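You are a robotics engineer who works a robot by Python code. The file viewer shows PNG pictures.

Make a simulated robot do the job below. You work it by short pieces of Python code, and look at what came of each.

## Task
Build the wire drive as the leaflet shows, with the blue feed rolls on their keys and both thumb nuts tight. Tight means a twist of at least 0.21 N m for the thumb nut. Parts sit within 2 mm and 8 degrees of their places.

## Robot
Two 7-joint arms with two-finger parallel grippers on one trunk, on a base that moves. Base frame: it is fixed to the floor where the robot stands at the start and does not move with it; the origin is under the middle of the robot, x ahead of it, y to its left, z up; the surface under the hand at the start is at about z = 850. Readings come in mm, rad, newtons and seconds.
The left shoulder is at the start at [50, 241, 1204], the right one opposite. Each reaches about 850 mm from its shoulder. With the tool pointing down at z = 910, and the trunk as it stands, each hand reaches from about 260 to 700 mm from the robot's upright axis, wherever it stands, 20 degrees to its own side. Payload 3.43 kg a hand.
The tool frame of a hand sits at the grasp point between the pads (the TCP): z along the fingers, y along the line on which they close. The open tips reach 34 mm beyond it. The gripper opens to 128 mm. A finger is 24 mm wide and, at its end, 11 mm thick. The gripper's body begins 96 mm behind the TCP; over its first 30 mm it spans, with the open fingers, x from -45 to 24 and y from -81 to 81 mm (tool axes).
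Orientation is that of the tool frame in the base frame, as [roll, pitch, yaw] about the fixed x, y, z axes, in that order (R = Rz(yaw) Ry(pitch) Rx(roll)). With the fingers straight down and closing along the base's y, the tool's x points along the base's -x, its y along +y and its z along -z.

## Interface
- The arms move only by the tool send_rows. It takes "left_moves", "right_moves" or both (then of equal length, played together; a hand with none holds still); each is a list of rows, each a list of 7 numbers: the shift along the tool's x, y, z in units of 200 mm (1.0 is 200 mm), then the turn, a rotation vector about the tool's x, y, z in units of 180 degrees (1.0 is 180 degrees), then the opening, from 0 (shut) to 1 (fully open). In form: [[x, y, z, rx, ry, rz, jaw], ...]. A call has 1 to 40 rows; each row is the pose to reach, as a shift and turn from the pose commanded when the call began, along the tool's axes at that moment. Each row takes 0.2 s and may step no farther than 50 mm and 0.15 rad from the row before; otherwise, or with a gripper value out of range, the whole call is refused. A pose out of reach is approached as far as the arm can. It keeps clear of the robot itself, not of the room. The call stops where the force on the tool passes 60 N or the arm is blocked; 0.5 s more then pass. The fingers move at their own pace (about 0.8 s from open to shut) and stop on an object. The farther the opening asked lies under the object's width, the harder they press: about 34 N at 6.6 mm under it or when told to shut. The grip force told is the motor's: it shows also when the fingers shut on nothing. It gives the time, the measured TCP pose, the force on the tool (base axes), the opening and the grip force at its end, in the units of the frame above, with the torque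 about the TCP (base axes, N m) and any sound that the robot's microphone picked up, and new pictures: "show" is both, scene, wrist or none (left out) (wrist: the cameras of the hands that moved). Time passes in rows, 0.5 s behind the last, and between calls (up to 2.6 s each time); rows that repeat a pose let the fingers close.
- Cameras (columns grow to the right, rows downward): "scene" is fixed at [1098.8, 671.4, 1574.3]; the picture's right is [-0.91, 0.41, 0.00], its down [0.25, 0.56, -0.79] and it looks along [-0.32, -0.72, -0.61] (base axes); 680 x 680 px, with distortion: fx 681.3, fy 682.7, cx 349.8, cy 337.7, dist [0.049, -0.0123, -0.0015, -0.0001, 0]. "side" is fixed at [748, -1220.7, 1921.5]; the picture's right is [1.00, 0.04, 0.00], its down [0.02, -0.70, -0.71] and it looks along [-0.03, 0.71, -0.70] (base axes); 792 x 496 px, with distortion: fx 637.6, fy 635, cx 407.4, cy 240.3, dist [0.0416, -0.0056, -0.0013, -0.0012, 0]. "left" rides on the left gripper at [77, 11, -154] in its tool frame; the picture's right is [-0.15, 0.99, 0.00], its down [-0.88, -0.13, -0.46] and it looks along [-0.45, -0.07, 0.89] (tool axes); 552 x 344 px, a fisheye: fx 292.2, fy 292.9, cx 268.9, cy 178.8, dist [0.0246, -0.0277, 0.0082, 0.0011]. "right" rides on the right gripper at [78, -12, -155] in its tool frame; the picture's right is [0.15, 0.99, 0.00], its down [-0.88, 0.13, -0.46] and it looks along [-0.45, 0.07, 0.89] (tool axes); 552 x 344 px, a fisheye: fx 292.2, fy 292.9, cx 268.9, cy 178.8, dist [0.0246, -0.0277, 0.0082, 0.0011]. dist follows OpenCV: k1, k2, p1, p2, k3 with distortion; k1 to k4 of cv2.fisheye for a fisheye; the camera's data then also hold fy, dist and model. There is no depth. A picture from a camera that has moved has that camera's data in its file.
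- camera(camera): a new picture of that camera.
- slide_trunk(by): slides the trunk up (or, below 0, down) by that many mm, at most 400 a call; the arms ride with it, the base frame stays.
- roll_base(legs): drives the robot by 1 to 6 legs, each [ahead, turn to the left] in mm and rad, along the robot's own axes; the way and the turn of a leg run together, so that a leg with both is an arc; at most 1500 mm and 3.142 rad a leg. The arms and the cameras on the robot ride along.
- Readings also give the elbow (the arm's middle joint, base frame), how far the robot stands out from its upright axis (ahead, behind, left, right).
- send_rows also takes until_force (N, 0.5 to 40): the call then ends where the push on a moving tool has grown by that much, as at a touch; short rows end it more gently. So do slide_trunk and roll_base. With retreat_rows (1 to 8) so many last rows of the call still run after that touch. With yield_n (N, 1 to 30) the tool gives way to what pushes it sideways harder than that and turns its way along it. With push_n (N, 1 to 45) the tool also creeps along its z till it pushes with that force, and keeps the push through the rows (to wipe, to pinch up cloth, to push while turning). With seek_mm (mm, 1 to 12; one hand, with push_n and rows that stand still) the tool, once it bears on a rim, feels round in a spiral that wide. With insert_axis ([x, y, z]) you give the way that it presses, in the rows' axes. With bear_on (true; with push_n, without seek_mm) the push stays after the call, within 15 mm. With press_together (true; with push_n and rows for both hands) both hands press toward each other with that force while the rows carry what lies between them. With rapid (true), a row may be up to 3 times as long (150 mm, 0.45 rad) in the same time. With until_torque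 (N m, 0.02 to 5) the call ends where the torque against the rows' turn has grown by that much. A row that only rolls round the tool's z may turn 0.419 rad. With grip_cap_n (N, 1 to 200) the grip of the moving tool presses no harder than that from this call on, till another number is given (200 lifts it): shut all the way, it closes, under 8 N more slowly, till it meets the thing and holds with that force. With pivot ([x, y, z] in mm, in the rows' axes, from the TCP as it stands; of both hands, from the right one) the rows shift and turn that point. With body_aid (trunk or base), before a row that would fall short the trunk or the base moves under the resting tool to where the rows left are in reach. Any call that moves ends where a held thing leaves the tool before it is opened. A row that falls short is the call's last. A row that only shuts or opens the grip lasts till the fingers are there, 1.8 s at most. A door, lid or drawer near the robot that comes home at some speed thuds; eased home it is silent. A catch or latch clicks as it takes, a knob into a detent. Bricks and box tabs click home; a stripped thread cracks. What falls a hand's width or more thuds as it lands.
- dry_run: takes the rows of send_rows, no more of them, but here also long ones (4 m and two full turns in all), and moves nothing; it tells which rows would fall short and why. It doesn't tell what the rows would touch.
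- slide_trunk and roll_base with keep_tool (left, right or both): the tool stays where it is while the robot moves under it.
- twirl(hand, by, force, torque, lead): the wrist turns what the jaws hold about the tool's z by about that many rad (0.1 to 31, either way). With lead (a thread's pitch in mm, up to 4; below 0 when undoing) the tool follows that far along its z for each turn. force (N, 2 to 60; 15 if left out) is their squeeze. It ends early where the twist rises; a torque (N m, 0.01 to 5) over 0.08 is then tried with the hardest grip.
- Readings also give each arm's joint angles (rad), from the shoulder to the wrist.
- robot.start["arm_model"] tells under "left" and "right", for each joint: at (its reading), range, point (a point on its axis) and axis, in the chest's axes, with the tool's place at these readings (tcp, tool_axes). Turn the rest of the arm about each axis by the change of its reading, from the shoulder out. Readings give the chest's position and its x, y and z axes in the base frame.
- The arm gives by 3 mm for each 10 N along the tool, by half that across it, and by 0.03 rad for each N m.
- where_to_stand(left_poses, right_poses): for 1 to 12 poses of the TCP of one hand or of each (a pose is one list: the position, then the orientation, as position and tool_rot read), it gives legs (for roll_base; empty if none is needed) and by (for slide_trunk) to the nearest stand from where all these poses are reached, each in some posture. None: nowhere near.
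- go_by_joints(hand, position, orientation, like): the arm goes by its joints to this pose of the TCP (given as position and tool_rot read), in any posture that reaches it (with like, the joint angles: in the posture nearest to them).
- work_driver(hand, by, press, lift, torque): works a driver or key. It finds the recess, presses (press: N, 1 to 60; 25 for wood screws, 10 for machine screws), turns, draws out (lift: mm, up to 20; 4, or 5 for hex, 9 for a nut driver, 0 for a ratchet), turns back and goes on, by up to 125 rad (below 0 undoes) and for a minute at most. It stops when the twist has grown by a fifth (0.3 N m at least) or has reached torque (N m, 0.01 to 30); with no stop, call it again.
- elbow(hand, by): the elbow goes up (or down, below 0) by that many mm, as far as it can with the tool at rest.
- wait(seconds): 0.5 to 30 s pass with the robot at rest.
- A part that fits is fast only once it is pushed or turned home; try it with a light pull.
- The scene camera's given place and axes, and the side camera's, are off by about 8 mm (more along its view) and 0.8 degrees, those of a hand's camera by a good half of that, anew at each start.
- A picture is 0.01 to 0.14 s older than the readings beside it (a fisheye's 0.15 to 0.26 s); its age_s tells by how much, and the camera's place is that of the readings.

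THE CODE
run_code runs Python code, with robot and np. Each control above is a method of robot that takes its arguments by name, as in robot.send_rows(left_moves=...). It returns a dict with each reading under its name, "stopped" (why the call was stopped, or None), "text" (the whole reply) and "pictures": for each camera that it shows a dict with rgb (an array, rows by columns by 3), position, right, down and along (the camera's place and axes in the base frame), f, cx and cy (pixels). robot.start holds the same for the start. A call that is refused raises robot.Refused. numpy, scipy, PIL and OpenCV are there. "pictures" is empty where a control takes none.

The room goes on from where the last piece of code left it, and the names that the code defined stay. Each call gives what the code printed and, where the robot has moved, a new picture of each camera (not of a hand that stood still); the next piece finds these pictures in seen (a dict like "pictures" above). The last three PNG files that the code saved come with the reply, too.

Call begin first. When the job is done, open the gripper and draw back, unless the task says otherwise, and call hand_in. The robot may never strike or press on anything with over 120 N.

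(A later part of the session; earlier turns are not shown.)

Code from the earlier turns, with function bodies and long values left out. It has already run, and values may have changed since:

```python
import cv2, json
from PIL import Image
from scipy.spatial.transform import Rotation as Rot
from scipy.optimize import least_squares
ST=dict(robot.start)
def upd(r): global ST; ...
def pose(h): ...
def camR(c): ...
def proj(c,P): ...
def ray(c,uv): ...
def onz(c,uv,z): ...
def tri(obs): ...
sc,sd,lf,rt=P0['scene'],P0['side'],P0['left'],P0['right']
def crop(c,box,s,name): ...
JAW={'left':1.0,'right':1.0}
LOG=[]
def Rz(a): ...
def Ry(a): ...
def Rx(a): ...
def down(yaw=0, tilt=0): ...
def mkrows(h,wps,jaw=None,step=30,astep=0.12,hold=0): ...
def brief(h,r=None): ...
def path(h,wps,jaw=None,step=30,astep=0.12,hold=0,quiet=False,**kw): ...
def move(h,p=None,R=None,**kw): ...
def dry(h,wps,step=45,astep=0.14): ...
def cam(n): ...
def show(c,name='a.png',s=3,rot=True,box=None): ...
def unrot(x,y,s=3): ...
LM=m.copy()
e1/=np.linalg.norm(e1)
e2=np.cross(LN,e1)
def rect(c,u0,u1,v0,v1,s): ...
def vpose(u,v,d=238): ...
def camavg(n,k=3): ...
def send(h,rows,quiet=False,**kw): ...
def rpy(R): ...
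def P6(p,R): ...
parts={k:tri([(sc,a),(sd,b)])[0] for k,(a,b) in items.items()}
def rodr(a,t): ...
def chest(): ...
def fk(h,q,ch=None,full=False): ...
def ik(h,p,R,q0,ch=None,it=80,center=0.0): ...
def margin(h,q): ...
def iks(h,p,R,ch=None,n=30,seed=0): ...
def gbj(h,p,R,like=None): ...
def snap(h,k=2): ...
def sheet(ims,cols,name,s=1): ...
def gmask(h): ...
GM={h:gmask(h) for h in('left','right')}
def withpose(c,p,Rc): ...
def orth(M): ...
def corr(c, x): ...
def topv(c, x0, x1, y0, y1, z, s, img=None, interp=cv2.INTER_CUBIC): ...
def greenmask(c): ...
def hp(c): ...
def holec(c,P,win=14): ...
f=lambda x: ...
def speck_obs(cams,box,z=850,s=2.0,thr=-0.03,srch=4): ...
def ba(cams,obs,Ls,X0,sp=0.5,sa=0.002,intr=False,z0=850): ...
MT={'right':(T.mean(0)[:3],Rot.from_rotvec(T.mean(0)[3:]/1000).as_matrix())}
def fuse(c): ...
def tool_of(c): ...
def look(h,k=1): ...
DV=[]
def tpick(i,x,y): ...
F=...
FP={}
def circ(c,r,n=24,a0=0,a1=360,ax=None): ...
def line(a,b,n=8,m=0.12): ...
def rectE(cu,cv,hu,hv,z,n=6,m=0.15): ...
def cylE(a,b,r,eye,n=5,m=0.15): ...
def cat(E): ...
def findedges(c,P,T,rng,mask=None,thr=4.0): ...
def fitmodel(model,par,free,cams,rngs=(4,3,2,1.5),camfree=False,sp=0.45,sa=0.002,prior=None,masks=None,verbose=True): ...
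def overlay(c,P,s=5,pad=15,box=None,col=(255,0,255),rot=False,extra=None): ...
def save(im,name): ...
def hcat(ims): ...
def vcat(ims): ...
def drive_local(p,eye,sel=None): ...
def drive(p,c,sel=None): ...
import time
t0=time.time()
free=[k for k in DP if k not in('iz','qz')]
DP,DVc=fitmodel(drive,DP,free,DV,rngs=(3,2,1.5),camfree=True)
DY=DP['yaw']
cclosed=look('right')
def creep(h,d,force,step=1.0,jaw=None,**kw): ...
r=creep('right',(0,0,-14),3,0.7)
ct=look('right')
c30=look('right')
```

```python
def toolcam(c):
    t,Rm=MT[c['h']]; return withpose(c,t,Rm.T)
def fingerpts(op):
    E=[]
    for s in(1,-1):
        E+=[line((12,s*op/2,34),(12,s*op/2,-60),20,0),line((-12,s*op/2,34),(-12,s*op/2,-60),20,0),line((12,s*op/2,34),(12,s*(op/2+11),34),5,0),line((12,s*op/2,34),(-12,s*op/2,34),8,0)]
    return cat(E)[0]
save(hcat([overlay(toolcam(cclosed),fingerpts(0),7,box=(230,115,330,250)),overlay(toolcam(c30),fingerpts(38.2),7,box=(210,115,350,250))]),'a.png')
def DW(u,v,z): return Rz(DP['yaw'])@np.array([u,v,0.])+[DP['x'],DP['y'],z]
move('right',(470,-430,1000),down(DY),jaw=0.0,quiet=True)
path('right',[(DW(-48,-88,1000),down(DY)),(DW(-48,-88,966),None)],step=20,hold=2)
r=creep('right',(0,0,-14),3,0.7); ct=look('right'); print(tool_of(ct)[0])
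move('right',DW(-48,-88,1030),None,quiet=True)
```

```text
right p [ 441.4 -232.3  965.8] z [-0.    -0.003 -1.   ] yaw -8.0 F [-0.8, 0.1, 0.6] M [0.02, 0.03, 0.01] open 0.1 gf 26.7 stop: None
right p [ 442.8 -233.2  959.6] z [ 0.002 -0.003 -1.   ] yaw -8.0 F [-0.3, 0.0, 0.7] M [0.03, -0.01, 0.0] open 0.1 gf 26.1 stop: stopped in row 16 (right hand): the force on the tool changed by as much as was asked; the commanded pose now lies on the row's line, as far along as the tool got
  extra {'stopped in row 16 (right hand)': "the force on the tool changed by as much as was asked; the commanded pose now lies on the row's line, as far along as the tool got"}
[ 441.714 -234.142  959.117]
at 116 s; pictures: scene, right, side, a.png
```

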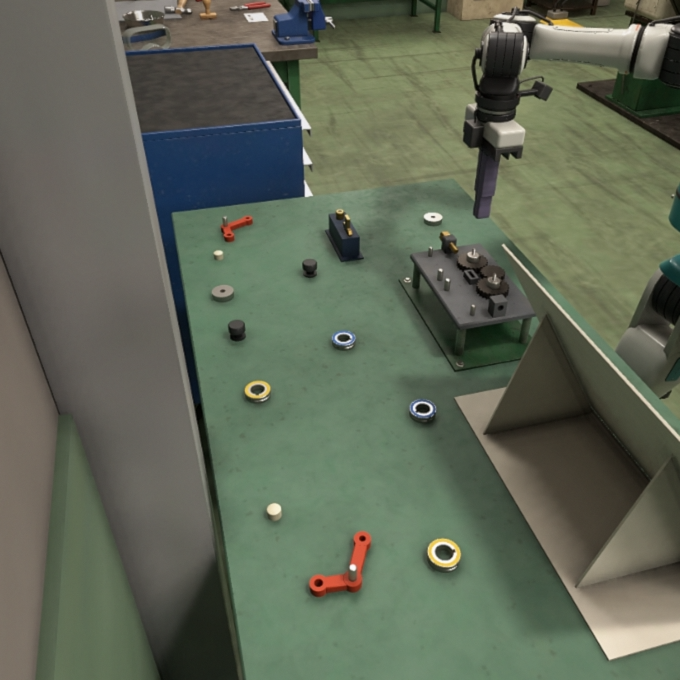

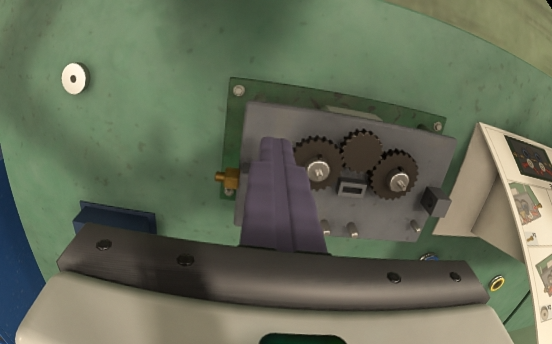

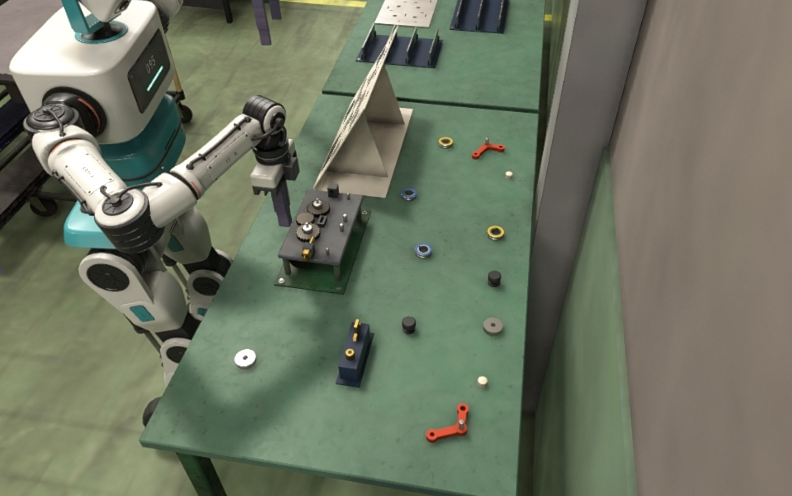

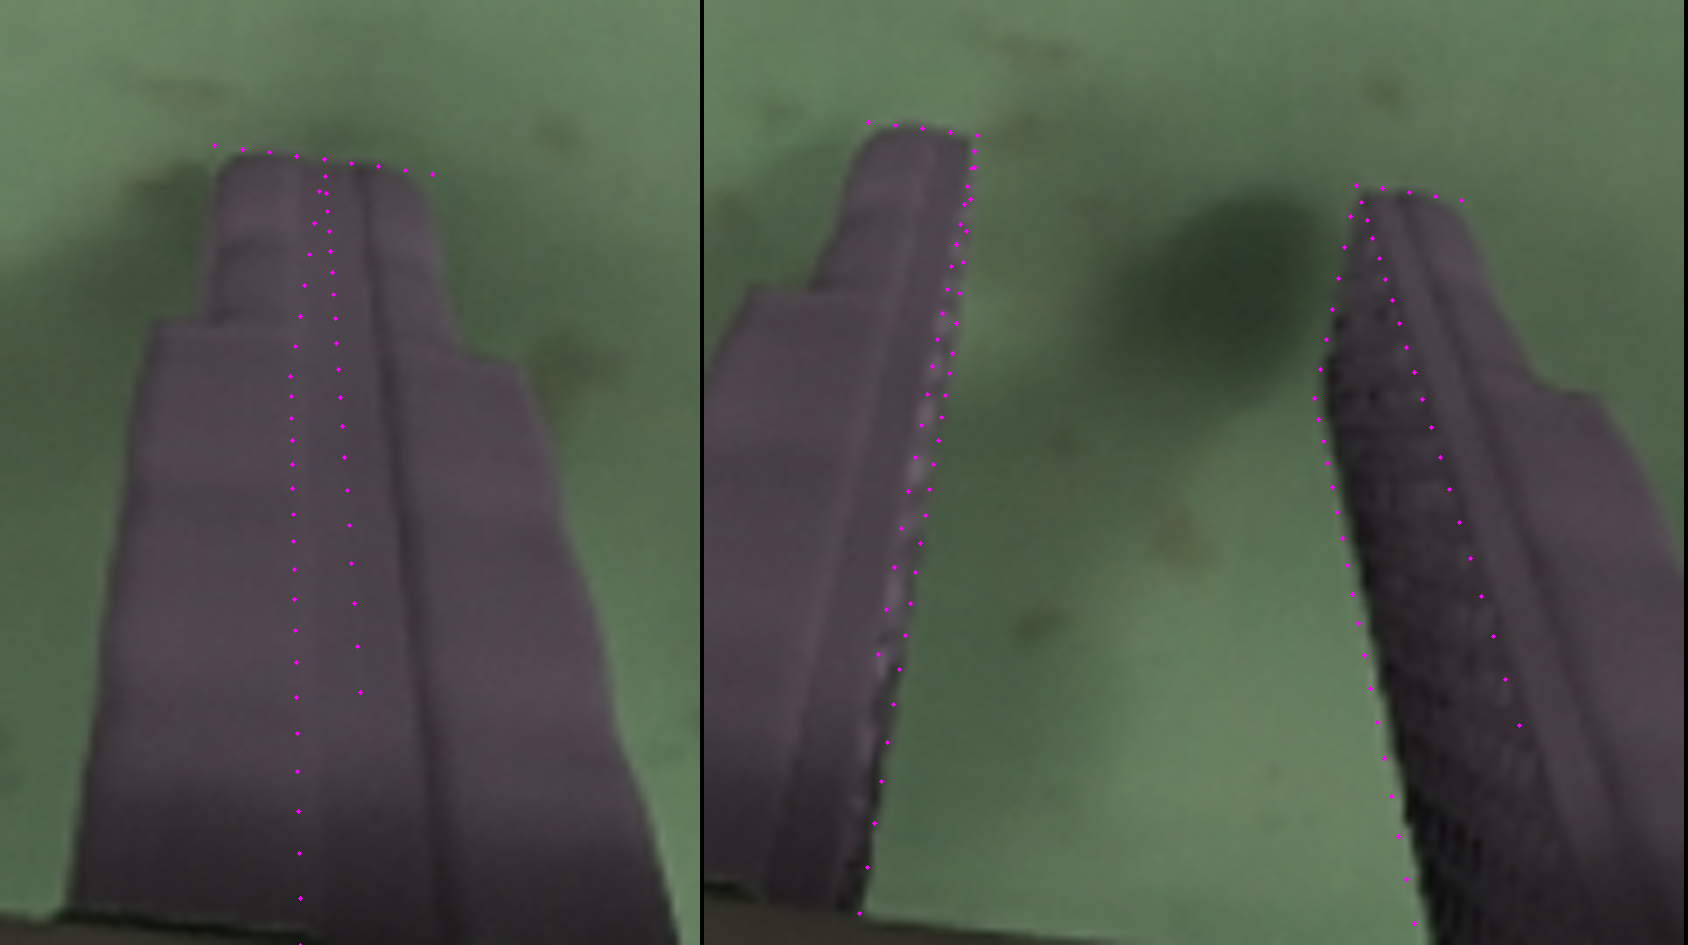

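```python
def TW(u,v,z=0): return Rz(DY)@np.array([u,v,0.])+[0,0,z]
def WT(p): return Rz(-DY)@np.array(p,float)
BV=[]
move('right',(470,-330,1040),down(80),jaw=1.0,quiet=True)
for p,y,t in [((400,-330,1000),130,30),((400,-230,1060),165,35)]:
    r=move('right',p,down(y,t),hold=2); BV.append(look('right')); print(ST['right_joint angles'])
move('right',(450,-330,1060),down(40),quiet=True)
show(BV[0],'a.png',3,True); show(BV[1],'b.png',3,True)
```

```text
right p [ 401.4 -331.7  999.4] z [-0.328  0.379 -0.865] yaw 130.3 F [0.1, 0.0, 0.0] M [0.01, -0.01, 0.01] open 127.9 gf 0.2 stop: None
[1.271, 1.134, -1.22, 1.546, 1.953, -1.794, -1.808]
right p [ 399.3 -228.5 1059.7] z [-0.553  0.151 -0.82 ] yaw 164.7 F [0.2, 0.4, 0.0] M [0.0, -0.04, 0.0] open 127.9 gf 0.1 stop: None
[1.59, 0.763, -1.501, 1.459, 2.114, -1.974, -2.04]
at 128 s; pictures: scene, right, side, a.png, b.png
```

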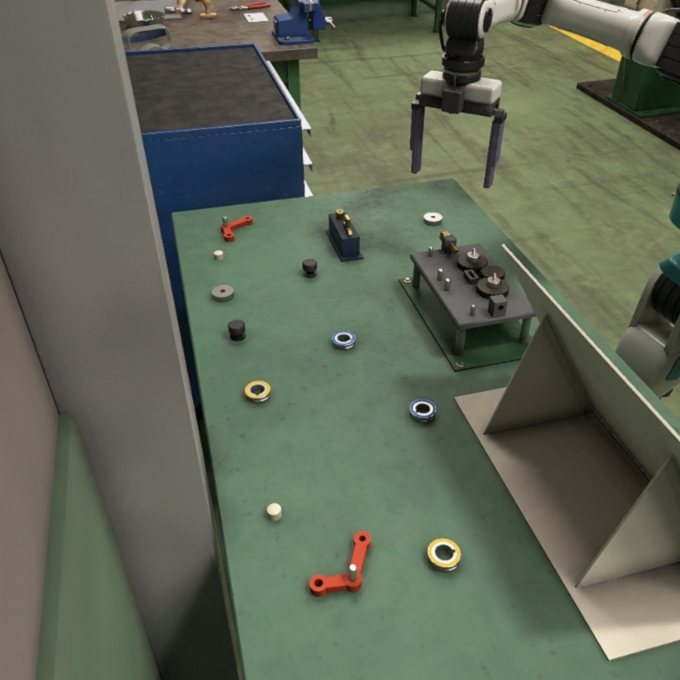

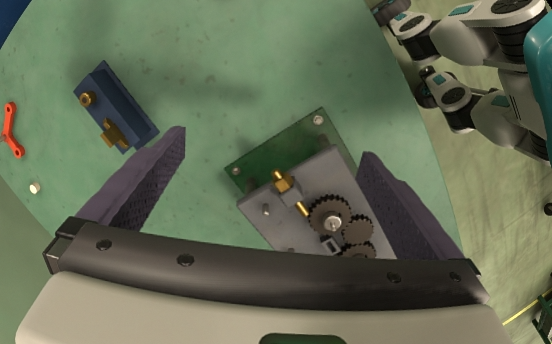

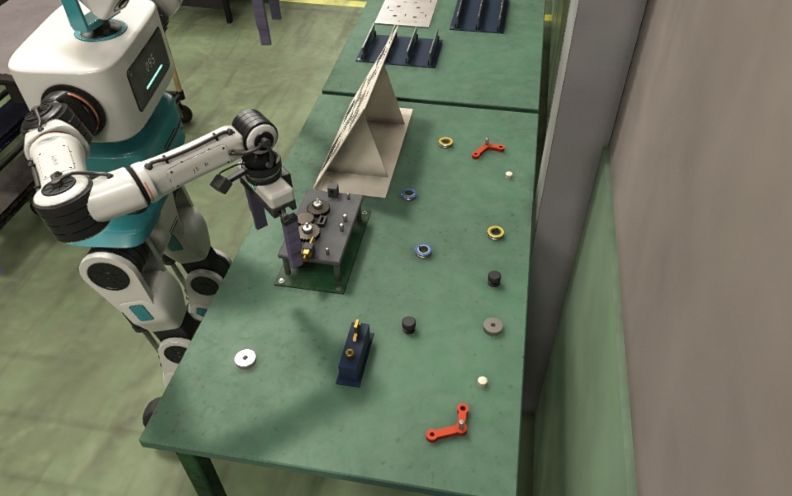

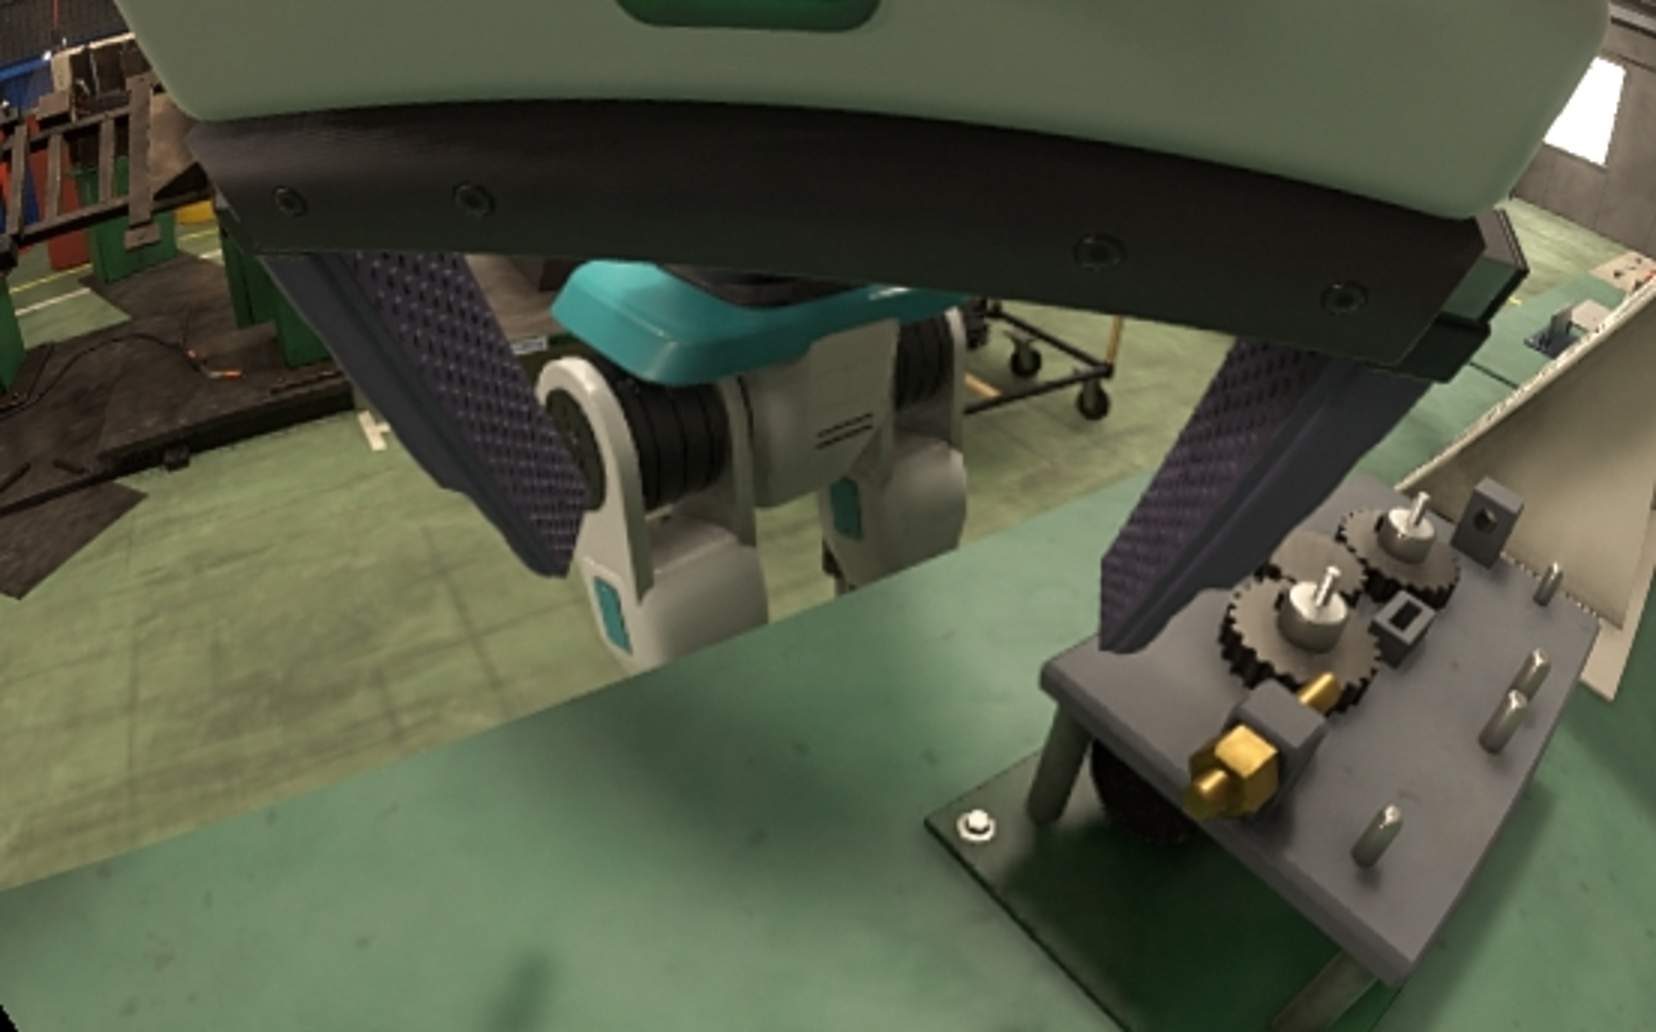

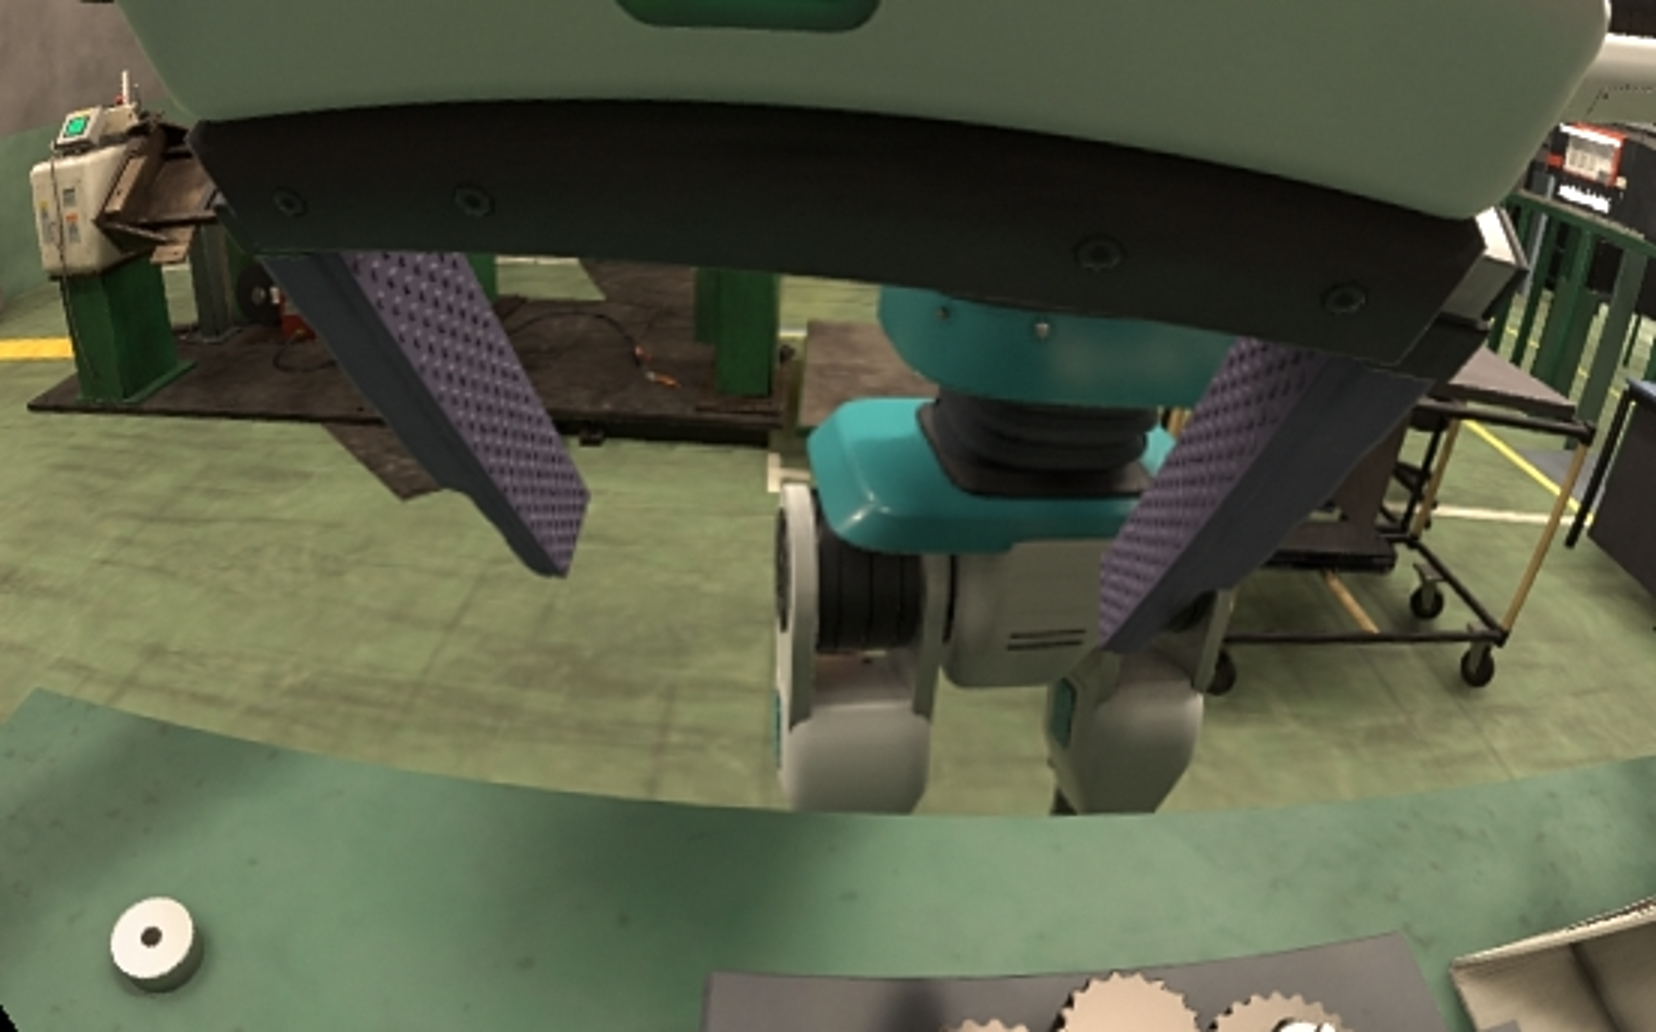

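```python
for a,b in [((668,381),(862,552)),((553,312),(808,465)),((565,360),(795,487)),((605,615),(775,730)),((843,508),(1062,715)),((845,430),(1046,640))]:
    print(tri([(BV[0],unrot(*a)),(BV[1],unrot(*b))]))
for c,pts in [(BV[0],[(300,790),(600,684),(900,572)]),(BV[1],[(38,688),(400,775),(900,815),(1400,792)])]:
    for q in pts: print('edge',WT(onz(c,unrot(*q),850)))
print('leaf corner',WT(onz(BV[1],unrot(1452,965),851)))
for k in parts: print(k,WT(parts[k]-[5,0,4]).round())
print(WT(LM+193*e1+150*e2),WT(LM-222*e1+150*e2))
```

```text
(array([  37.878, -141.028,  827.023]), [2.8, 2.8])
(array([ -76.239, -169.04 ,  844.968]), [5.3, 5.2])
(array([ -53.593, -177.933,  825.299]), [0.7, 0.6])
(array([  -4.531, -191.304,  614.794]), [1.2, 1.1])
(array([  2.313,  73.121, 616.876]), [1.1, 1.1])
(array([ 67.335,   2.686, 757.83 ]), [0.6, 0.7])
edge [ 320.277 -415.304  850.   ]
edge [ 320.643 -289.731  850.   ]
edge [ 322.705 -142.539  850.   ]
edge [ 323.025 -615.092  850.   ]
edge [ 327.377 -355.679  850.   ]
edge [ 324.166 -126.304  850.   ]
edge [323.031 142.686 850.   ]
leaf corner [433.325 114.854 851.   ]
blueA [755. -63. 861.]
blueB [686. 133. 859.]
yelA [916.  24. 863.]
yelB [748. 373. 860.]
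nutA [ 760. -293.  875.]
nutB [ 924. -134.  875.]
rollGrey [ 933. -262.  863.]
rollWhite [ 452. -425.  862.]
keyA [ 923. -399.  862.]
keyB [934. 255. 862.]
armApin [ 894. -506.  884.]
armBpin [864. 375. 879.]
shaftR [ 502. -124.  953.]
shaftL [502. -37. 951.]
leaftop [ 648.  268. 1225.]
holder [ 666. -412.  911.]
[ 590.748  118.681 1109.617] [ 575.891  533.415 1109.617]
at 128 s; pictures: none, as the robot has not moved
```

```python
def chest_at(u,v,hd,z=1228): return TW(u,v,z),Rz(hd+DY)
gu,gv=np.meshgrid(np.linspace(-222,193,30),np.linspace(-145,152,16))
LEAF=LM+gu.reshape(-1,1)*e1+gv.reshape(-1,1)*e2
def segd(P,a,b):
    t=np.clip((P-a)@(b-a)/((b-a)@(b-a)),0,1); return np.linalg.norm(P-a-t[:,None]*(b-a),axis=1).min()
def boxd(P,p,R,lo,hi):
    X=(P-p)@R; return np.linalg.norm(np.maximum(np.maximum(np.array(lo)-X,X-np.array(hi)),0),axis=1).min()
def handclear(p,R,P=None,op=128):
    P=LEAF if P is None else P
    return min(boxd(P,p,R,(-45,-81,-170),(30,81,-96)),boxd(P,p,R,(-13,-op/2-20,-96),(13,op/2+20,34)),boxd(P,p,R,(30,-35,-195),(105,15,-140)),segd(P,p-R[:,2]*170,p-R[:,2]*250)-48)
def clear(h,q,ch=None):
    p,R,pts,_=fk(h,q,ch,True)
    return np.array([segd(LEAF,pts[1],pts[3])-55,segd(LEAF,pts[3],pts[5])-50,handclear(p,R)]).round()
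ch=chest_at(105,310,50)
for nm,p,R in [('armB',TW(864,375,887),down(DY+10,0)),('armB',TW(864,375,887),down(DY+10,15)),('capB',TW(920,255,887),down(DY,25)),('blueB',TW(686,133,887),down(DY,0)),('blueB',TW(686,133,887),down(DY+90,0)),('stage',TW(700,-20,887),down(DY,0)),('stage',TW(700,-20,887),down(DY-20,25))]:
    print(nm,p)
    for q in iks('right',p,R,ch,n=16):
        if q[5]<0: print('  ',q,'m %.2f'%margin('right',q).min(),'elbow',WT(fk('right',q,ch,True)[2][3]).round(),clear('right',q,ch))
print(WT(onz(sd,(43,207),50)),WT(onz(sd,(186,113),50)))
```

```text
armB [908.071 250.055 887.   ]
   [ 1.229  0.9   -1.263  0.76   1.399 -1.444  0.536] m 0.56 elbow [ 626.  196. 1164.] [  5.  15. 178.]
   [ 1.324  0.167  1.49   0.76  -1.315 -1.478 -0.231] m 0.53 elbow [ 565.  372. 1156.] [ -7.  -8. 178.]
   [ 0.921  0.613 -0.075  0.76   0.426 -1.742  0.308] m 0.27 elbow [ 596.  244. 1090.] [-47. -31. 178.]
armB [908.071 250.055 887.   ]
   [ 1.048  1.087 -1.143  1.214  1.172 -1.268  0.827] m 0.74 elbow [ 618.  132. 1155.] [ -6.   1. 143.]
   [ 1.182 -0.064  1.357  1.215 -1.039 -1.36  -0.413] m 0.34 elbow [ 507.  415. 1114.] [ 10. -46. 143.]
capB [946.679 123.384 887.   ]
   [ 0.648  1.266 -0.76   1.25   1.033 -1.112  0.87 ] m 0.90 elbow [ 594.   64. 1152.] [ 12.   5. 179.]
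   [ 1.017  0.139  1.281  1.251 -0.761 -1.301 -0.402] m 0.54 elbow [ 538.  354. 1073.] [-35. -47. 179.]
   [-1.146  2.566 -0.462  1.251 -2.706 -0.273 -0.175] m 0.00 elbow [ 611.  264. 1317.] [134. 111. 179.]
blueB [697.875  35.426 887.   ]
   [ 0.551  1.944 -1.224  1.915  1.701 -0.876  0.863] m 0.60 elbow [ 520.  -31. 1313.] [178.  30.  10.]
   [ 1.513  0.11   1.88   1.916 -1.41  -1.307 -1.184] m 0.51 elbow [ 559.  393. 1204.] [41. 13. 10.]
   [ 2.846  0.93   2.319  1.916  2.31  -0.43   0.528] m 0.12 elbow [ 560.   77. 1390.] [193.  41.  10.]
blueB [697.875  35.426 887.   ]
   [ 1.275  0.054  1.719  1.916 -1.249 -1.551 -2.694] m 0.31 elbow [ 539.  395. 1135.] [ -6. -30.  39.]
   [-0.737  0.937  0.825  1.916  1.135 -1.703 -0.836] m 0.30 elbow [ 452.  -54. 1092.] [135.  -2.  39.]
   [ 2.847  0.931  2.319  1.916  2.307 -0.431 -1.041] m 0.12 elbow [ 560.   76. 1390.] [193.  41.  39.]
   [-0.753  2.519 -0.829  1.916 -2.508 -0.375 -2.271] m 0.05 elbow [ 583.  205. 1396.] [188.  43.  39.]
stage [ 690.268 -118.025  887.   ]
   [ 1.519  0.599  1.89   1.635 -1.508 -1.284 -1.377] m 0.68 elbow [ 625.  258. 1209.] [ 45.  39. 111.]
stage [ 690.268 -118.025  887.   ]
   [ 1.36   0.413  1.964  2.016 -0.823 -1.277 -1.38 ] m 0.50 elbow [ 603.  308. 1163.] [ -1. -33.  55.]
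   [-0.565  0.374  1.207  2.016  0.554 -1.614  0.409] m 0.39 elbow [329.  -2. 986.] [144.  55.  55.]
   [ 0.615  2.179 -1.692  2.016  0.815 -0.414  1.776] m 0.39 elbow [ 464.  -50. 1358.] [217.  56.  55.]
[-1023.04    702.105    50.   ] [-726.355 1512.111   50.   ]
at 128 s; pictures: none, as the robot has not moved
```

```python
def swivel(h,q,p,R,dz,ch=None):
    # walk in the null space till the elbow has risen by dz (or no further)
    q=np.array(q,float); z0=fk(h,q,ch,True)[2][3][2]
    for k in range(150):
        pp,RR,pts,axs=fk(h,q,ch,True); J=np.vstack([np.cross(axs,pp-pts).T/300,axs.T]); nv=np.linalg.svd(J)[2][-1]
        g=np.array([np.cross(axs[i],pts[3]-pts[i])[2] if i<3 else 0 for i in range(7)])@nv
        rem=z0+dz-pts[3][2]
        if abs(rem)<3 or abs(g)<3: break
        q2,e,a=ik(h,p,R,q+nv*np.sign(g*rem)*0.03,ch)
        if margin(h,q2).min()<min(0.05,margin(h,q).min()) or e>1: break
        q=q2
    return q
for nm,p,R in [('armB',TW(864,375,887),down(DY+10,0)),('armB',TW(864,375,887),down(DY+10,15)),('armB up',TW(864,375,1000),down(DY+10,15)),('capB',TW(920,255,887),down(DY,25)),('capB up',TW(850,255,1100),down(DY,25)),('blueB',TW(686,133,887),down(DY,0)),('blueB',TW(686,133,887),down(DY+90,0)),('stage',TW(700,-20,887),down(DY,0)),('stage',TW(700,-20,887),down(DY-20,25))]:
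    q0,e,a=ik('right',p,R,[1.3,1.3,-1.6,1.3,1.4,-1.2,0.7],ch); print(nm,e)
    for dz in(0,40,80,120):
        q=swivel('right',q0,p,R,dz,ch); print('  ',q,'m %.2f'%margin('right',q).min(),'elbow',WT(fk('right',q,ch,True)[2][3]).round(),clear('right',q,ch))
```

```text
armB 5.9401359423760424e-05
   [ 1.349  0.912 -1.548  0.76   1.588 -1.367  0.542] m 0.64 elbow [ 629.  197. 1183.] [ 22.  33. 178.]
   [ 1.59   0.87  -2.14   0.76   2.001 -1.209  0.505] m 0.43 elbow [ 632.  211. 1221.] [ 56.  68. 178.]
   [ 1.708  0.796 -2.506  0.76   2.305 -1.115  0.437] m 0.06 elbow [ 630.  229. 1243.] [ 74.  87. 178.]
   [ 1.708  0.796 -2.506  0.76   2.305 -1.115  0.437] m 0.06 elbow [ 630.  229. 1243.] [ 74.  87. 178.]
armB 8.674182153489985e-06
   [ 1.324  1.114 -1.578  1.214  1.342 -1.143  0.871] m 0.86 elbow [ 625.  135. 1190.] [ 28.  36. 143.]
   [ 1.631  1.078 -2.065  1.214  1.542 -0.995  0.893] m 0.50 elbow [ 629.  148. 1228.] [ 62.  70. 143.]
   [ 1.869  0.97  -2.51   1.214  1.793 -0.827  0.872] m 0.06 elbow [ 629.  172. 1267.] [ 94.  95. 143.]
   [ 1.869  0.97  -2.51   1.214  1.793 -0.827  0.872] m 0.06 elbow [ 629.  172. 1267.] [ 94.  95. 143.]
armB up 6.59525105532077e-05
   [ 1.515  1.164 -1.49   1.29   1.348 -1.416  0.836] m 0.59 elbow [ 624.  123. 1222.] [ 56.  65. 137.]
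   [ 1.845  1.142 -1.977  1.29   1.525 -1.278  0.855] m 0.59 elbow [ 623.  126. 1260.] [ 89. 102. 137.]
   [ 2.106  1.056 -2.408  1.29   1.724 -1.128  0.847] m 0.16 elbow [ 619.  138. 1299.] [121. 136. 137.]
   [ 2.151  1.029 -2.496  1.29   1.775 -1.092  0.839] m 0.07 elbow [ 618.  142. 1308.] [128. 142. 137.]
capB 1.6833537055326673e-05
   [ 1.264  1.335 -1.605  1.25   1.233 -0.948  0.96 ] m 0.96 elbow [ 605.   69. 1200.] [ 44.  39. 179.]
   [ 1.793  1.276 -2.329  1.25   1.41  -0.799  1.009] m 0.24 elbow [ 613.   85. 1238.] [ 72.  67. 179.]
   [ 1.908  1.235 -2.515  1.25   1.478 -0.744  1.019] m 0.05 elbow [ 615.   94. 1250.] [ 82.  76. 179.]
   [ 1.908  1.235 -2.515  1.25   1.478 -0.744  1.019] m 0.05 elbow [ 615.   94. 1250.] [ 82.  76. 179.]
capB up 9.59522992267396e-06
   [ 1.644  1.525 -1.376  1.66   1.232 -1.593  0.958] m 0.41 elbow [ 580.   20. 1234.] [ 96. 100. 129.]
   [ 2.714  1.497 -2.506  1.66   1.291 -1.529  0.978] m 0.06 elbow [ 577.   17. 1253.] [110. 114. 129.]
   [ 2.714  1.497 -2.506  1.66   1.291 -1.529  0.978] m 0.06 elbow [ 577.   17. 1253.] [110. 114. 129.]
   [ 2.714  1.497 -2.506  1.66   1.291 -1.529  0.978] m 0.06 elbow [ 577.   17. 1253.] [110. 114. 129.]
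blueB 4.526936966118526e-05
   [ 1.222  1.915 -1.683  1.915  1.532 -1.117  0.876] m 0.60 elbow [ 498.  -61. 1255.] [170.  23.  10.]
   [ 0.779  1.921 -1.376  1.915  1.637 -0.962  0.873] m 0.60 elbow [ 512.  -43. 1293.] [175.  28.  10.]
   [ 0.32   1.983 -1.082  1.916  1.784 -0.778  0.839] m 0.58 elbow [ 529.  -13. 1334.] [182.  33.  10.]
   [-0.091  2.111 -0.882  1.916  2.04  -0.559  0.714] m 0.45 elbow [ 548.   37. 1373.] [189.  38.  10.]
blueB 9.742321006114528e-06
   [ 1.217  1.915 -1.679  1.916  1.533 -1.115 -0.695] m 0.60 elbow [ 498.  -61. 1256.] [170.  23.  39.]
   [ 0.774  1.921 -1.373  1.916  1.638 -0.96  -0.697] m 0.60 elbow [ 512.  -43. 1294.] [175.  28.  39.]
   [ 0.315  1.984 -1.079  1.916  1.786 -0.776 -0.732] m 0.58 elbow [ 529.  -13. 1334.] [182.  33.  39.]
   [-0.095  2.113 -0.88   1.916  2.043 -0.557 -0.858] m 0.45 elbow [ 548.   38. 1373.] [189.  38.  39.]
stage 1.4448958802731933e-05
   [ 1.208  2.103 -1.791  1.634  1.744 -1.032  0.335] m 0.46 elbow [ 449.  -87. 1274.] [203. 118. 111.]
   [ 0.868  2.077 -1.661  1.634  1.938 -0.863  0.277] m 0.49 elbow [ 471.  -66. 1313.] [203. 118. 111.]
   [ 0.403  2.078 -1.471  1.634  2.272 -0.664  0.107] m 0.49 elbow [ 504.  -26. 1351.] [200. 116. 111.]
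   [-0.069  2.124 -1.297  1.634  2.808 -0.521 -0.262] m 0.05 elbow [ 542.   29. 1374.] [192. 112. 111.]
stage 4.269864629814425e-06
   [ 1.176  2.261 -1.911  2.016  0.966 -0.697  1.35 ] m 0.30 elbow [ 404.  -99. 1292.] [225.  56.  55.]
   [ 0.894  2.209 -1.809  2.016  0.925 -0.545  1.537] m 0.36 elbow [ 435.  -77. 1330.] [222.  56.  55.]
   [ 0.465  2.172 -1.625  2.016  0.71  -0.353  1.946] m 0.39 elbow [ 480.  -34. 1370.] [215.  56.  55.]
   [-0.039  2.189 -1.401  2.016 -0.061 -0.246  2.932] m 0.07 elbow [ 530.   31. 1391.] [203.  54.  55.]
at 128 s; pictures: none, as the robot has not moved
```

```python
def base():
    x,y,hd=ST['robot x, y, heading']; p=WT([x,y,0]); return p[0],p[1],np.degrees(hd)-DY
def roll(legs,**kw):
    t0=ST['time']; r=upd(robot.roll_base(legs=[[float(a),float(b)] for a,b in legs],**kw)); LOG.append(r['text'])
    print('base',np.round(base(),1),'dt %.1f'%(r['time']-t0),'stop',r['stopped'],{k:v for k,v in r.items() if k not in robot.start and k!='pictures' and 'mean force' not in k and 'joints allow' not in k}); return r
def status(h='right'):
    q=np.array(ST[h+'_joint angles']); print('  q',q,'m %.2f'%margin(h,q).min(),'elbow',WT(ST[h+'_elbow']).round(),'clear',clear(h,q),'tcp(T)',WT(pose(h)[0]).round(1),'chest z',ST['chest position'][2])
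move('right',(420,-400,1230),down(-40,25),hold=1); status()
print(base())
u,v,hd=base(); tu,tv=100,310
a=np.degrees(np.arctan2(tv-v,tu-u)); d=np.hypot(tu-u,tv-v)
roll([(0,np.radians(a-hd))]); status()
```

```text
right p [ 420.7 -399.5 1229. ] z [ 0.324 -0.268 -0.907] yaw -40.0 F [-0.2, 0.7, -0.1] M [-0.01, 0.01, 0.03] open 127.9 gf 0.1 stop: None
  q [ 2.267  1.196 -1.625  1.934  1.578 -1.96   1.347] m 0.05 elbow [ 226. -496. 1308.] clear [548. 512. 401.] tcp(T) [ 472.6 -336.5 1229. ] chest z 1222.2
(np.float64(0.24248027197962785), np.float64(1.8523507545010707), np.float64(8.352744549376203))
base [-1.7  0.6 72.6] dt 3.3 stop None {}
  q [ 2.265  1.196 -1.625  1.936  1.578 -1.96   1.346] m 0.05 elbow [ 543.  -13. 1304.] clear [184. 189.  90.] tcp(T) [ 506.9  280.9 1230. ] chest z 1222.2
at 134 s; pictures: scene, right, left, side
```

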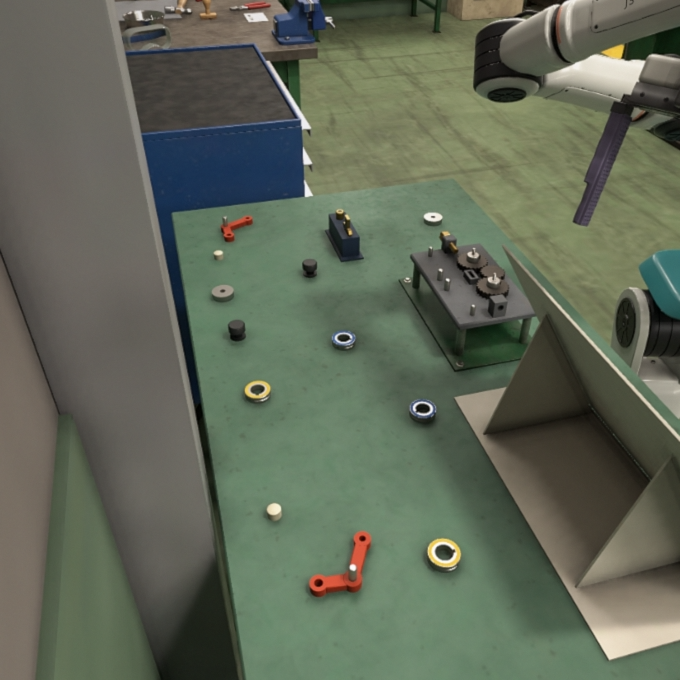

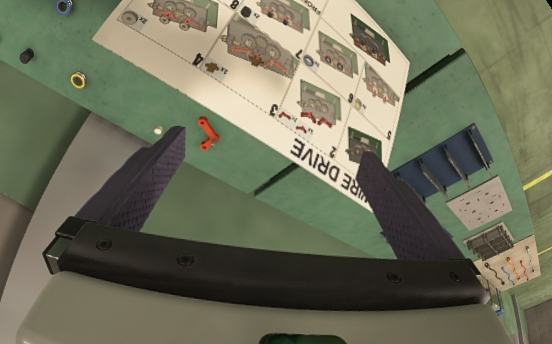

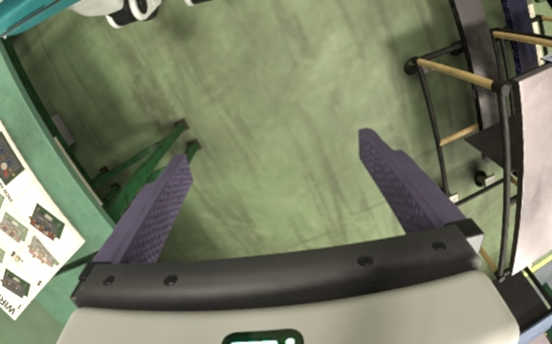

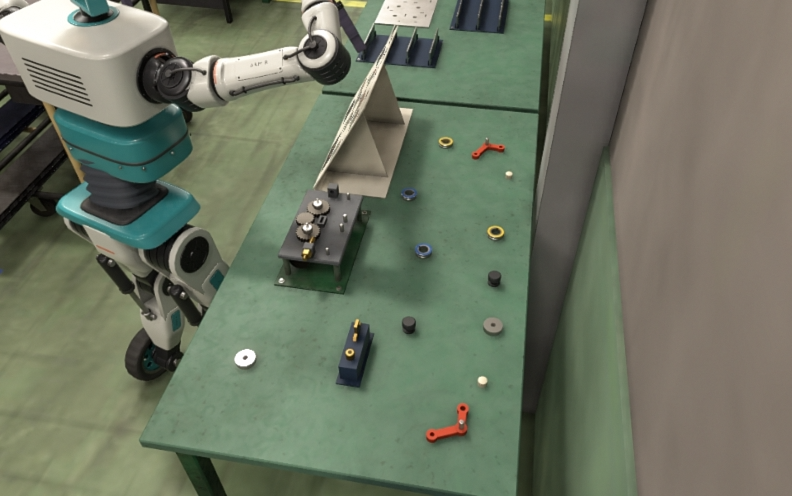

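```python
l=seen['left']
save(hcat([cv2.resize(l['rgb'][40:240,0:220],None,fx=4,fy=4,interpolation=cv2.INTER_CUBIC),cv2.resize(rt['rgb'][20:160,170:460],None,fx=3,fy=3,interpolation=cv2.INTER_CUBIC)]),'a.png')
for z in(830,800,770,740):
    print(z,[WT(onz(l,q,z)).round() for q in [(58,114),(74,140)]],[WT(onz(rt,q,z)).round() for q in [(196,33),(210,36),(415,100),(436,107)]])
print('legs',[WT(onz(l,q,0)).round() for q in [(184,123),(196,146)]], 'cart',WT(onz(l,(410,67),50)))
```

```text
830 [array([245., 243., 830.]), array([245., 313., 830.])] [array([ 309., -403.,  830.]), array([ 309., -376.,  830.]), array([301.,  44., 830.]), array([295.,  99., 830.])]
800 [array([272., 238., 800.]), array([271., 312., 800.])] [array([ 311., -410.,  800.]), array([ 310., -382.,  800.]), array([301.,  61., 800.]), array([296., 119., 800.])]
770 [array([298., 232., 770.]), array([298., 310., 770.])] [array([ 312., -418.,  770.]), array([ 312., -387.,  770.]), array([302.,  78., 770.]), array([296., 139., 770.])]
740 [array([325., 226., 740.]), array([324., 308., 740.])] [array([ 313., -425.,  740.]), array([ 313., -393.,  740.]), array([303.,  95., 740.]), array([296., 159., 740.])]
legs [array([332., 515.,   0.]), array([340., 646.,   0.])] cart [-768.598  710.216   50.   ]
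at 134 s; pictures: a.png
```

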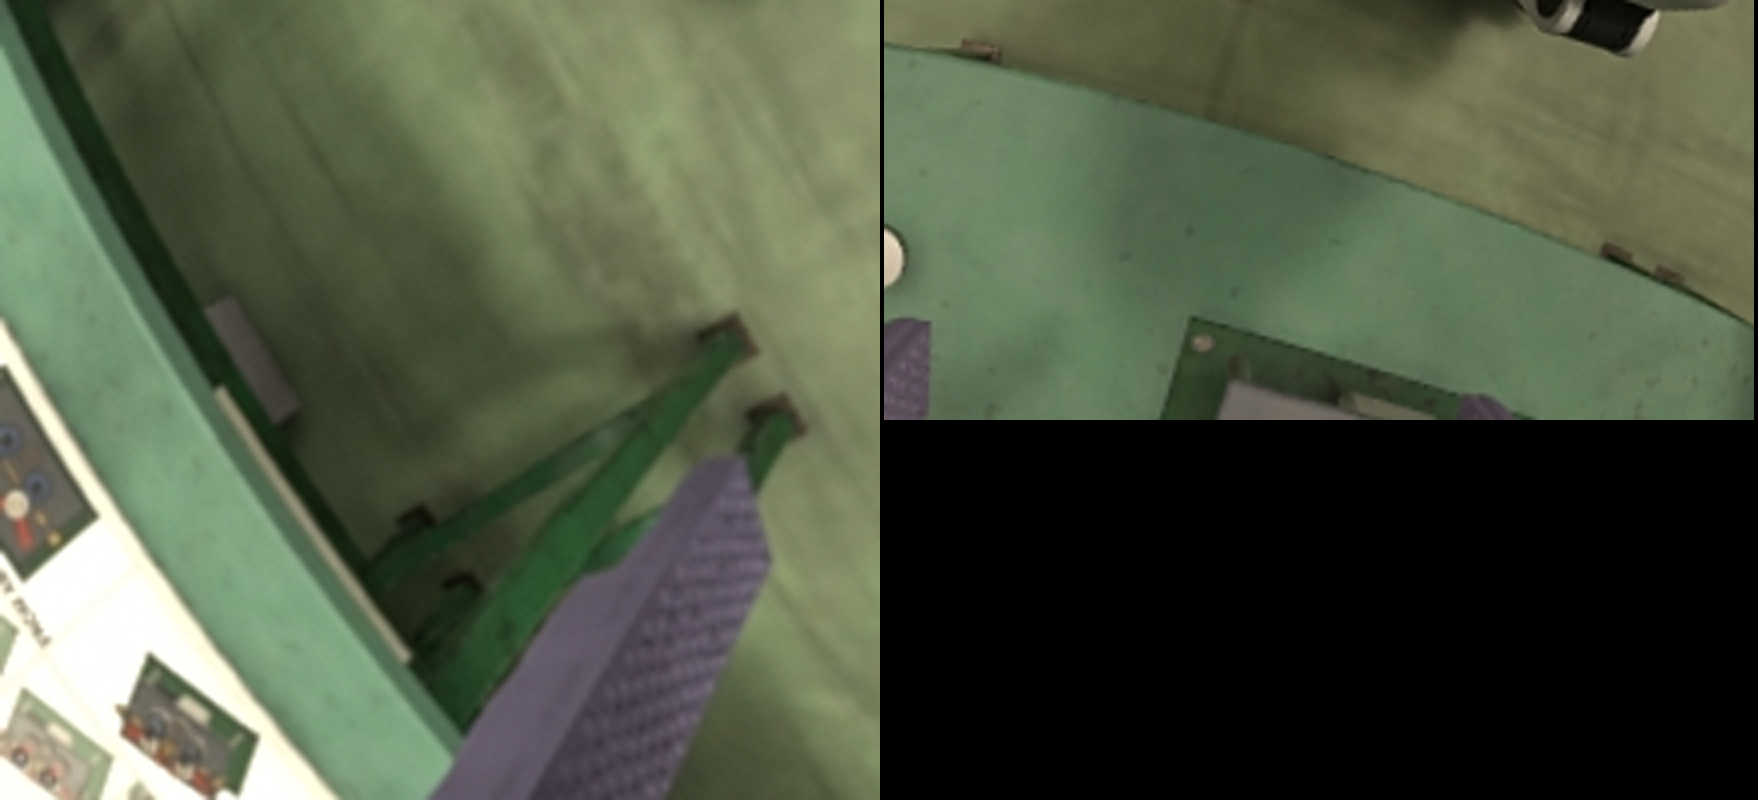

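```python
r=roll([(230,0)]); status()
if not r['stopped']:
    r=roll([(90,np.radians(-8)),(0,np.radians(-14))]); status()
```

```text
base [ 67.6 220.7  72.6] dt 2.1 stop None {}
  q [ 2.265  1.196 -1.625  1.936  1.578 -1.96   1.346] m 0.05 elbow [ 611.  208. 1307.] clear [124. 145.  81.] tcp(T) [ 573.8  502.4 1227.8] chest z 1220.6
base [105.4 306.9  50.5] dt 2.3 stop None {}
  q [ 2.262  1.197 -1.623  1.936  1.578 -1.96   1.347] m 0.05 elbow [ 603.   89. 1306.] clear [128. 147. 117.] tcp(T) [ 676.9  374.4 1229.5] chest z 1222.1
at 138 s; pictures: scene, right, left, side
```

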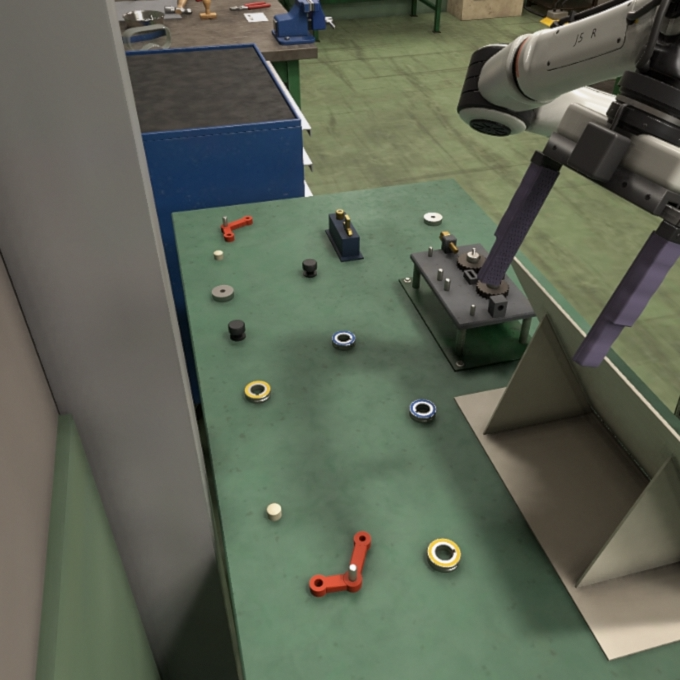

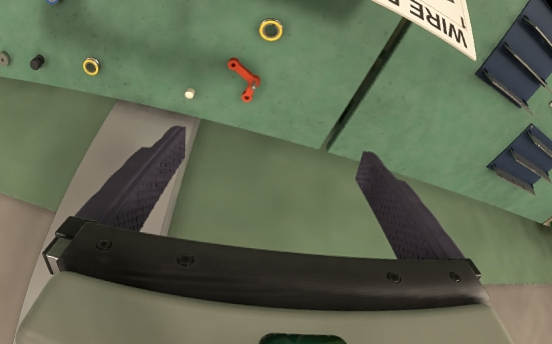

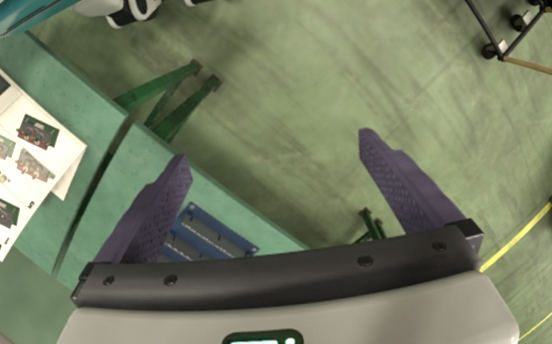

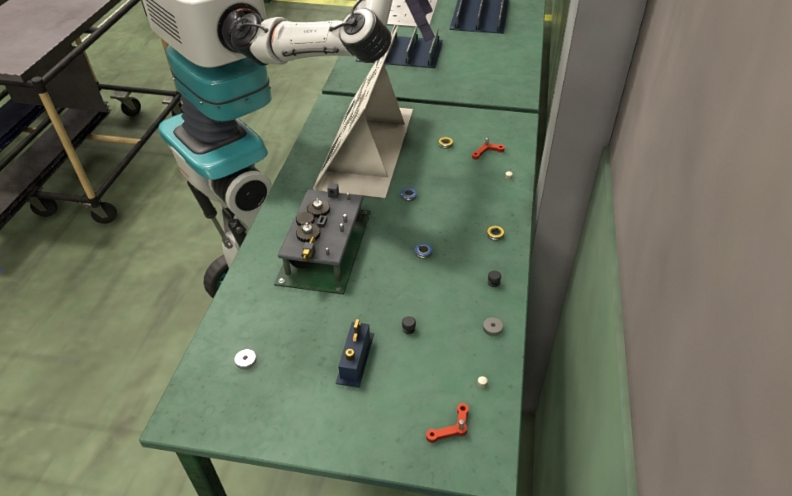

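```python
def simpath(h,wps,q=None):
    q=np.array(ST[h+'_joint angles']) if q is None else q; pp,Rp=fk(h,q); worst=np.full(3,999.); mm=9; err=0
    for p,R in wps:
        p=pp if p is None else np.array(p,float); R=Rp if R is None else R
        rv=Rot.from_matrix(Rp.T@R).as_rotvec(); n=max(1,int(np.ceil(max(np.linalg.norm(p-pp)/20,np.linalg.norm(rv)/0.1))))
        for i in range(1,n+1):
            q,e,a=ik(h,pp+(p-pp)*i/n,Rp@Rot.from_rotvec(rv*i/n).as_matrix(),q,it=20)
            worst=np.minimum(worst,clear(h,q)); mm=min(mm,margin(h,q).min()); err=max(err,e,a*100)
        pp,Rp=p,R
    return q,worst,mm,err
def elb(h,by):
    r=upd(robot.elbow(hand=h,by=float(by))); LOG.append(r['text']); print('elbow by',by,r['stopped']); status(h); return r
def go(h,p=None,R=None,chunk=90,minc=40,minh=20,step=22,jaw=None,hold=1,verbose=True):
    p0,R0=pose(h); p=p0 if p is None else np.array(p,float); R=R0 if R is None else R
    q,w,mm,err=simpath(h,[(p,R)])
    if w[2]<minh or err>3: raise RuntimeError('plan bad: clear %s margin %.2f err %.1f'%(w,mm,err))
    rv=Rot.from_matrix(R0.T@R).as_rotvec()
    n=1 if w[:2].min()>110 else max(1,int(np.ceil(max(np.linalg.norm(p-p0)/chunk,np.linalg.norm(rv)/0.7))))
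    for i in range(1,n+1):
        pi=p0+(p-p0)*i/n; Ri=R0@Rot.from_rotvec(rv*i/n).as_matrix()
        for k in range(3):
            q,w,mm,err=simpath(h,[(pi,Ri)])
            if w[:2].min()>=minc: break
            if k==2: raise RuntimeError('arm too near the leaflet %s'%w)
            elb(h,35)
        r=move(h,pi,Ri,step=step,jaw=jaw,hold=hold if i==n else 0,quiet=True)
        if r['stopped'] or any('out of reach' in k for k in r): raise RuntimeError('stopped')
    if verbose: brief(h,r); status(h)
    return r
print(simpath('right',[(TW(830,375,1100),down(DY+10,10)),(TW(860,375,960),down(DY+10,10))]))
go('right',TW(830,375,1100),down(DY+10,10))
go('right',TW(860,375,960),down(DY+10,5),minc=50)
A1=look('right'); show(A1,'a.png',3)
```

```text
(array([ 1.679,  1.099, -1.847,  1.168,  1.562, -1.3  ,  0.788]), array([ 66.,  78., 120.]), np.float64(0.07744614222325397), np.float64(4.292541894462492e-05))
right p [ 874.2  253.7 1099.1] z [ 0.175  0.004 -0.985] yaw 1.9 F [-0.3, -0.1, 0.1] M [0.01, -0.01, 0.01] open 127.9 gf 0.1 stop: None
  q [ 1.965  1.126 -1.784  1.279  1.557 -1.641  0.838] m 0.37 elbow [ 619.  126. 1272.] clear [ 99. 114. 159.] tcp(T) [ 830.   373.9 1099.1] chest z 1218.9
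right p [905.8 249.4 961.4] z [ 0.089  0.001 -0.996] yaw 1.8 F [0.1, -0.2, 0.1] M [0.03, 0.04, 0.0] open 127.9 gf 0.1 stop: None
  q [ 1.616  1.035 -1.768  1.012  1.616 -1.382  0.686] m 0.63 elbow [ 630.  162. 1230.] clear [ 65.  76. 159.] tcp(T) [861.8 374.  961.4] chest z 1227.3
at 145 s; pictures: scene, right, side, a.png
```

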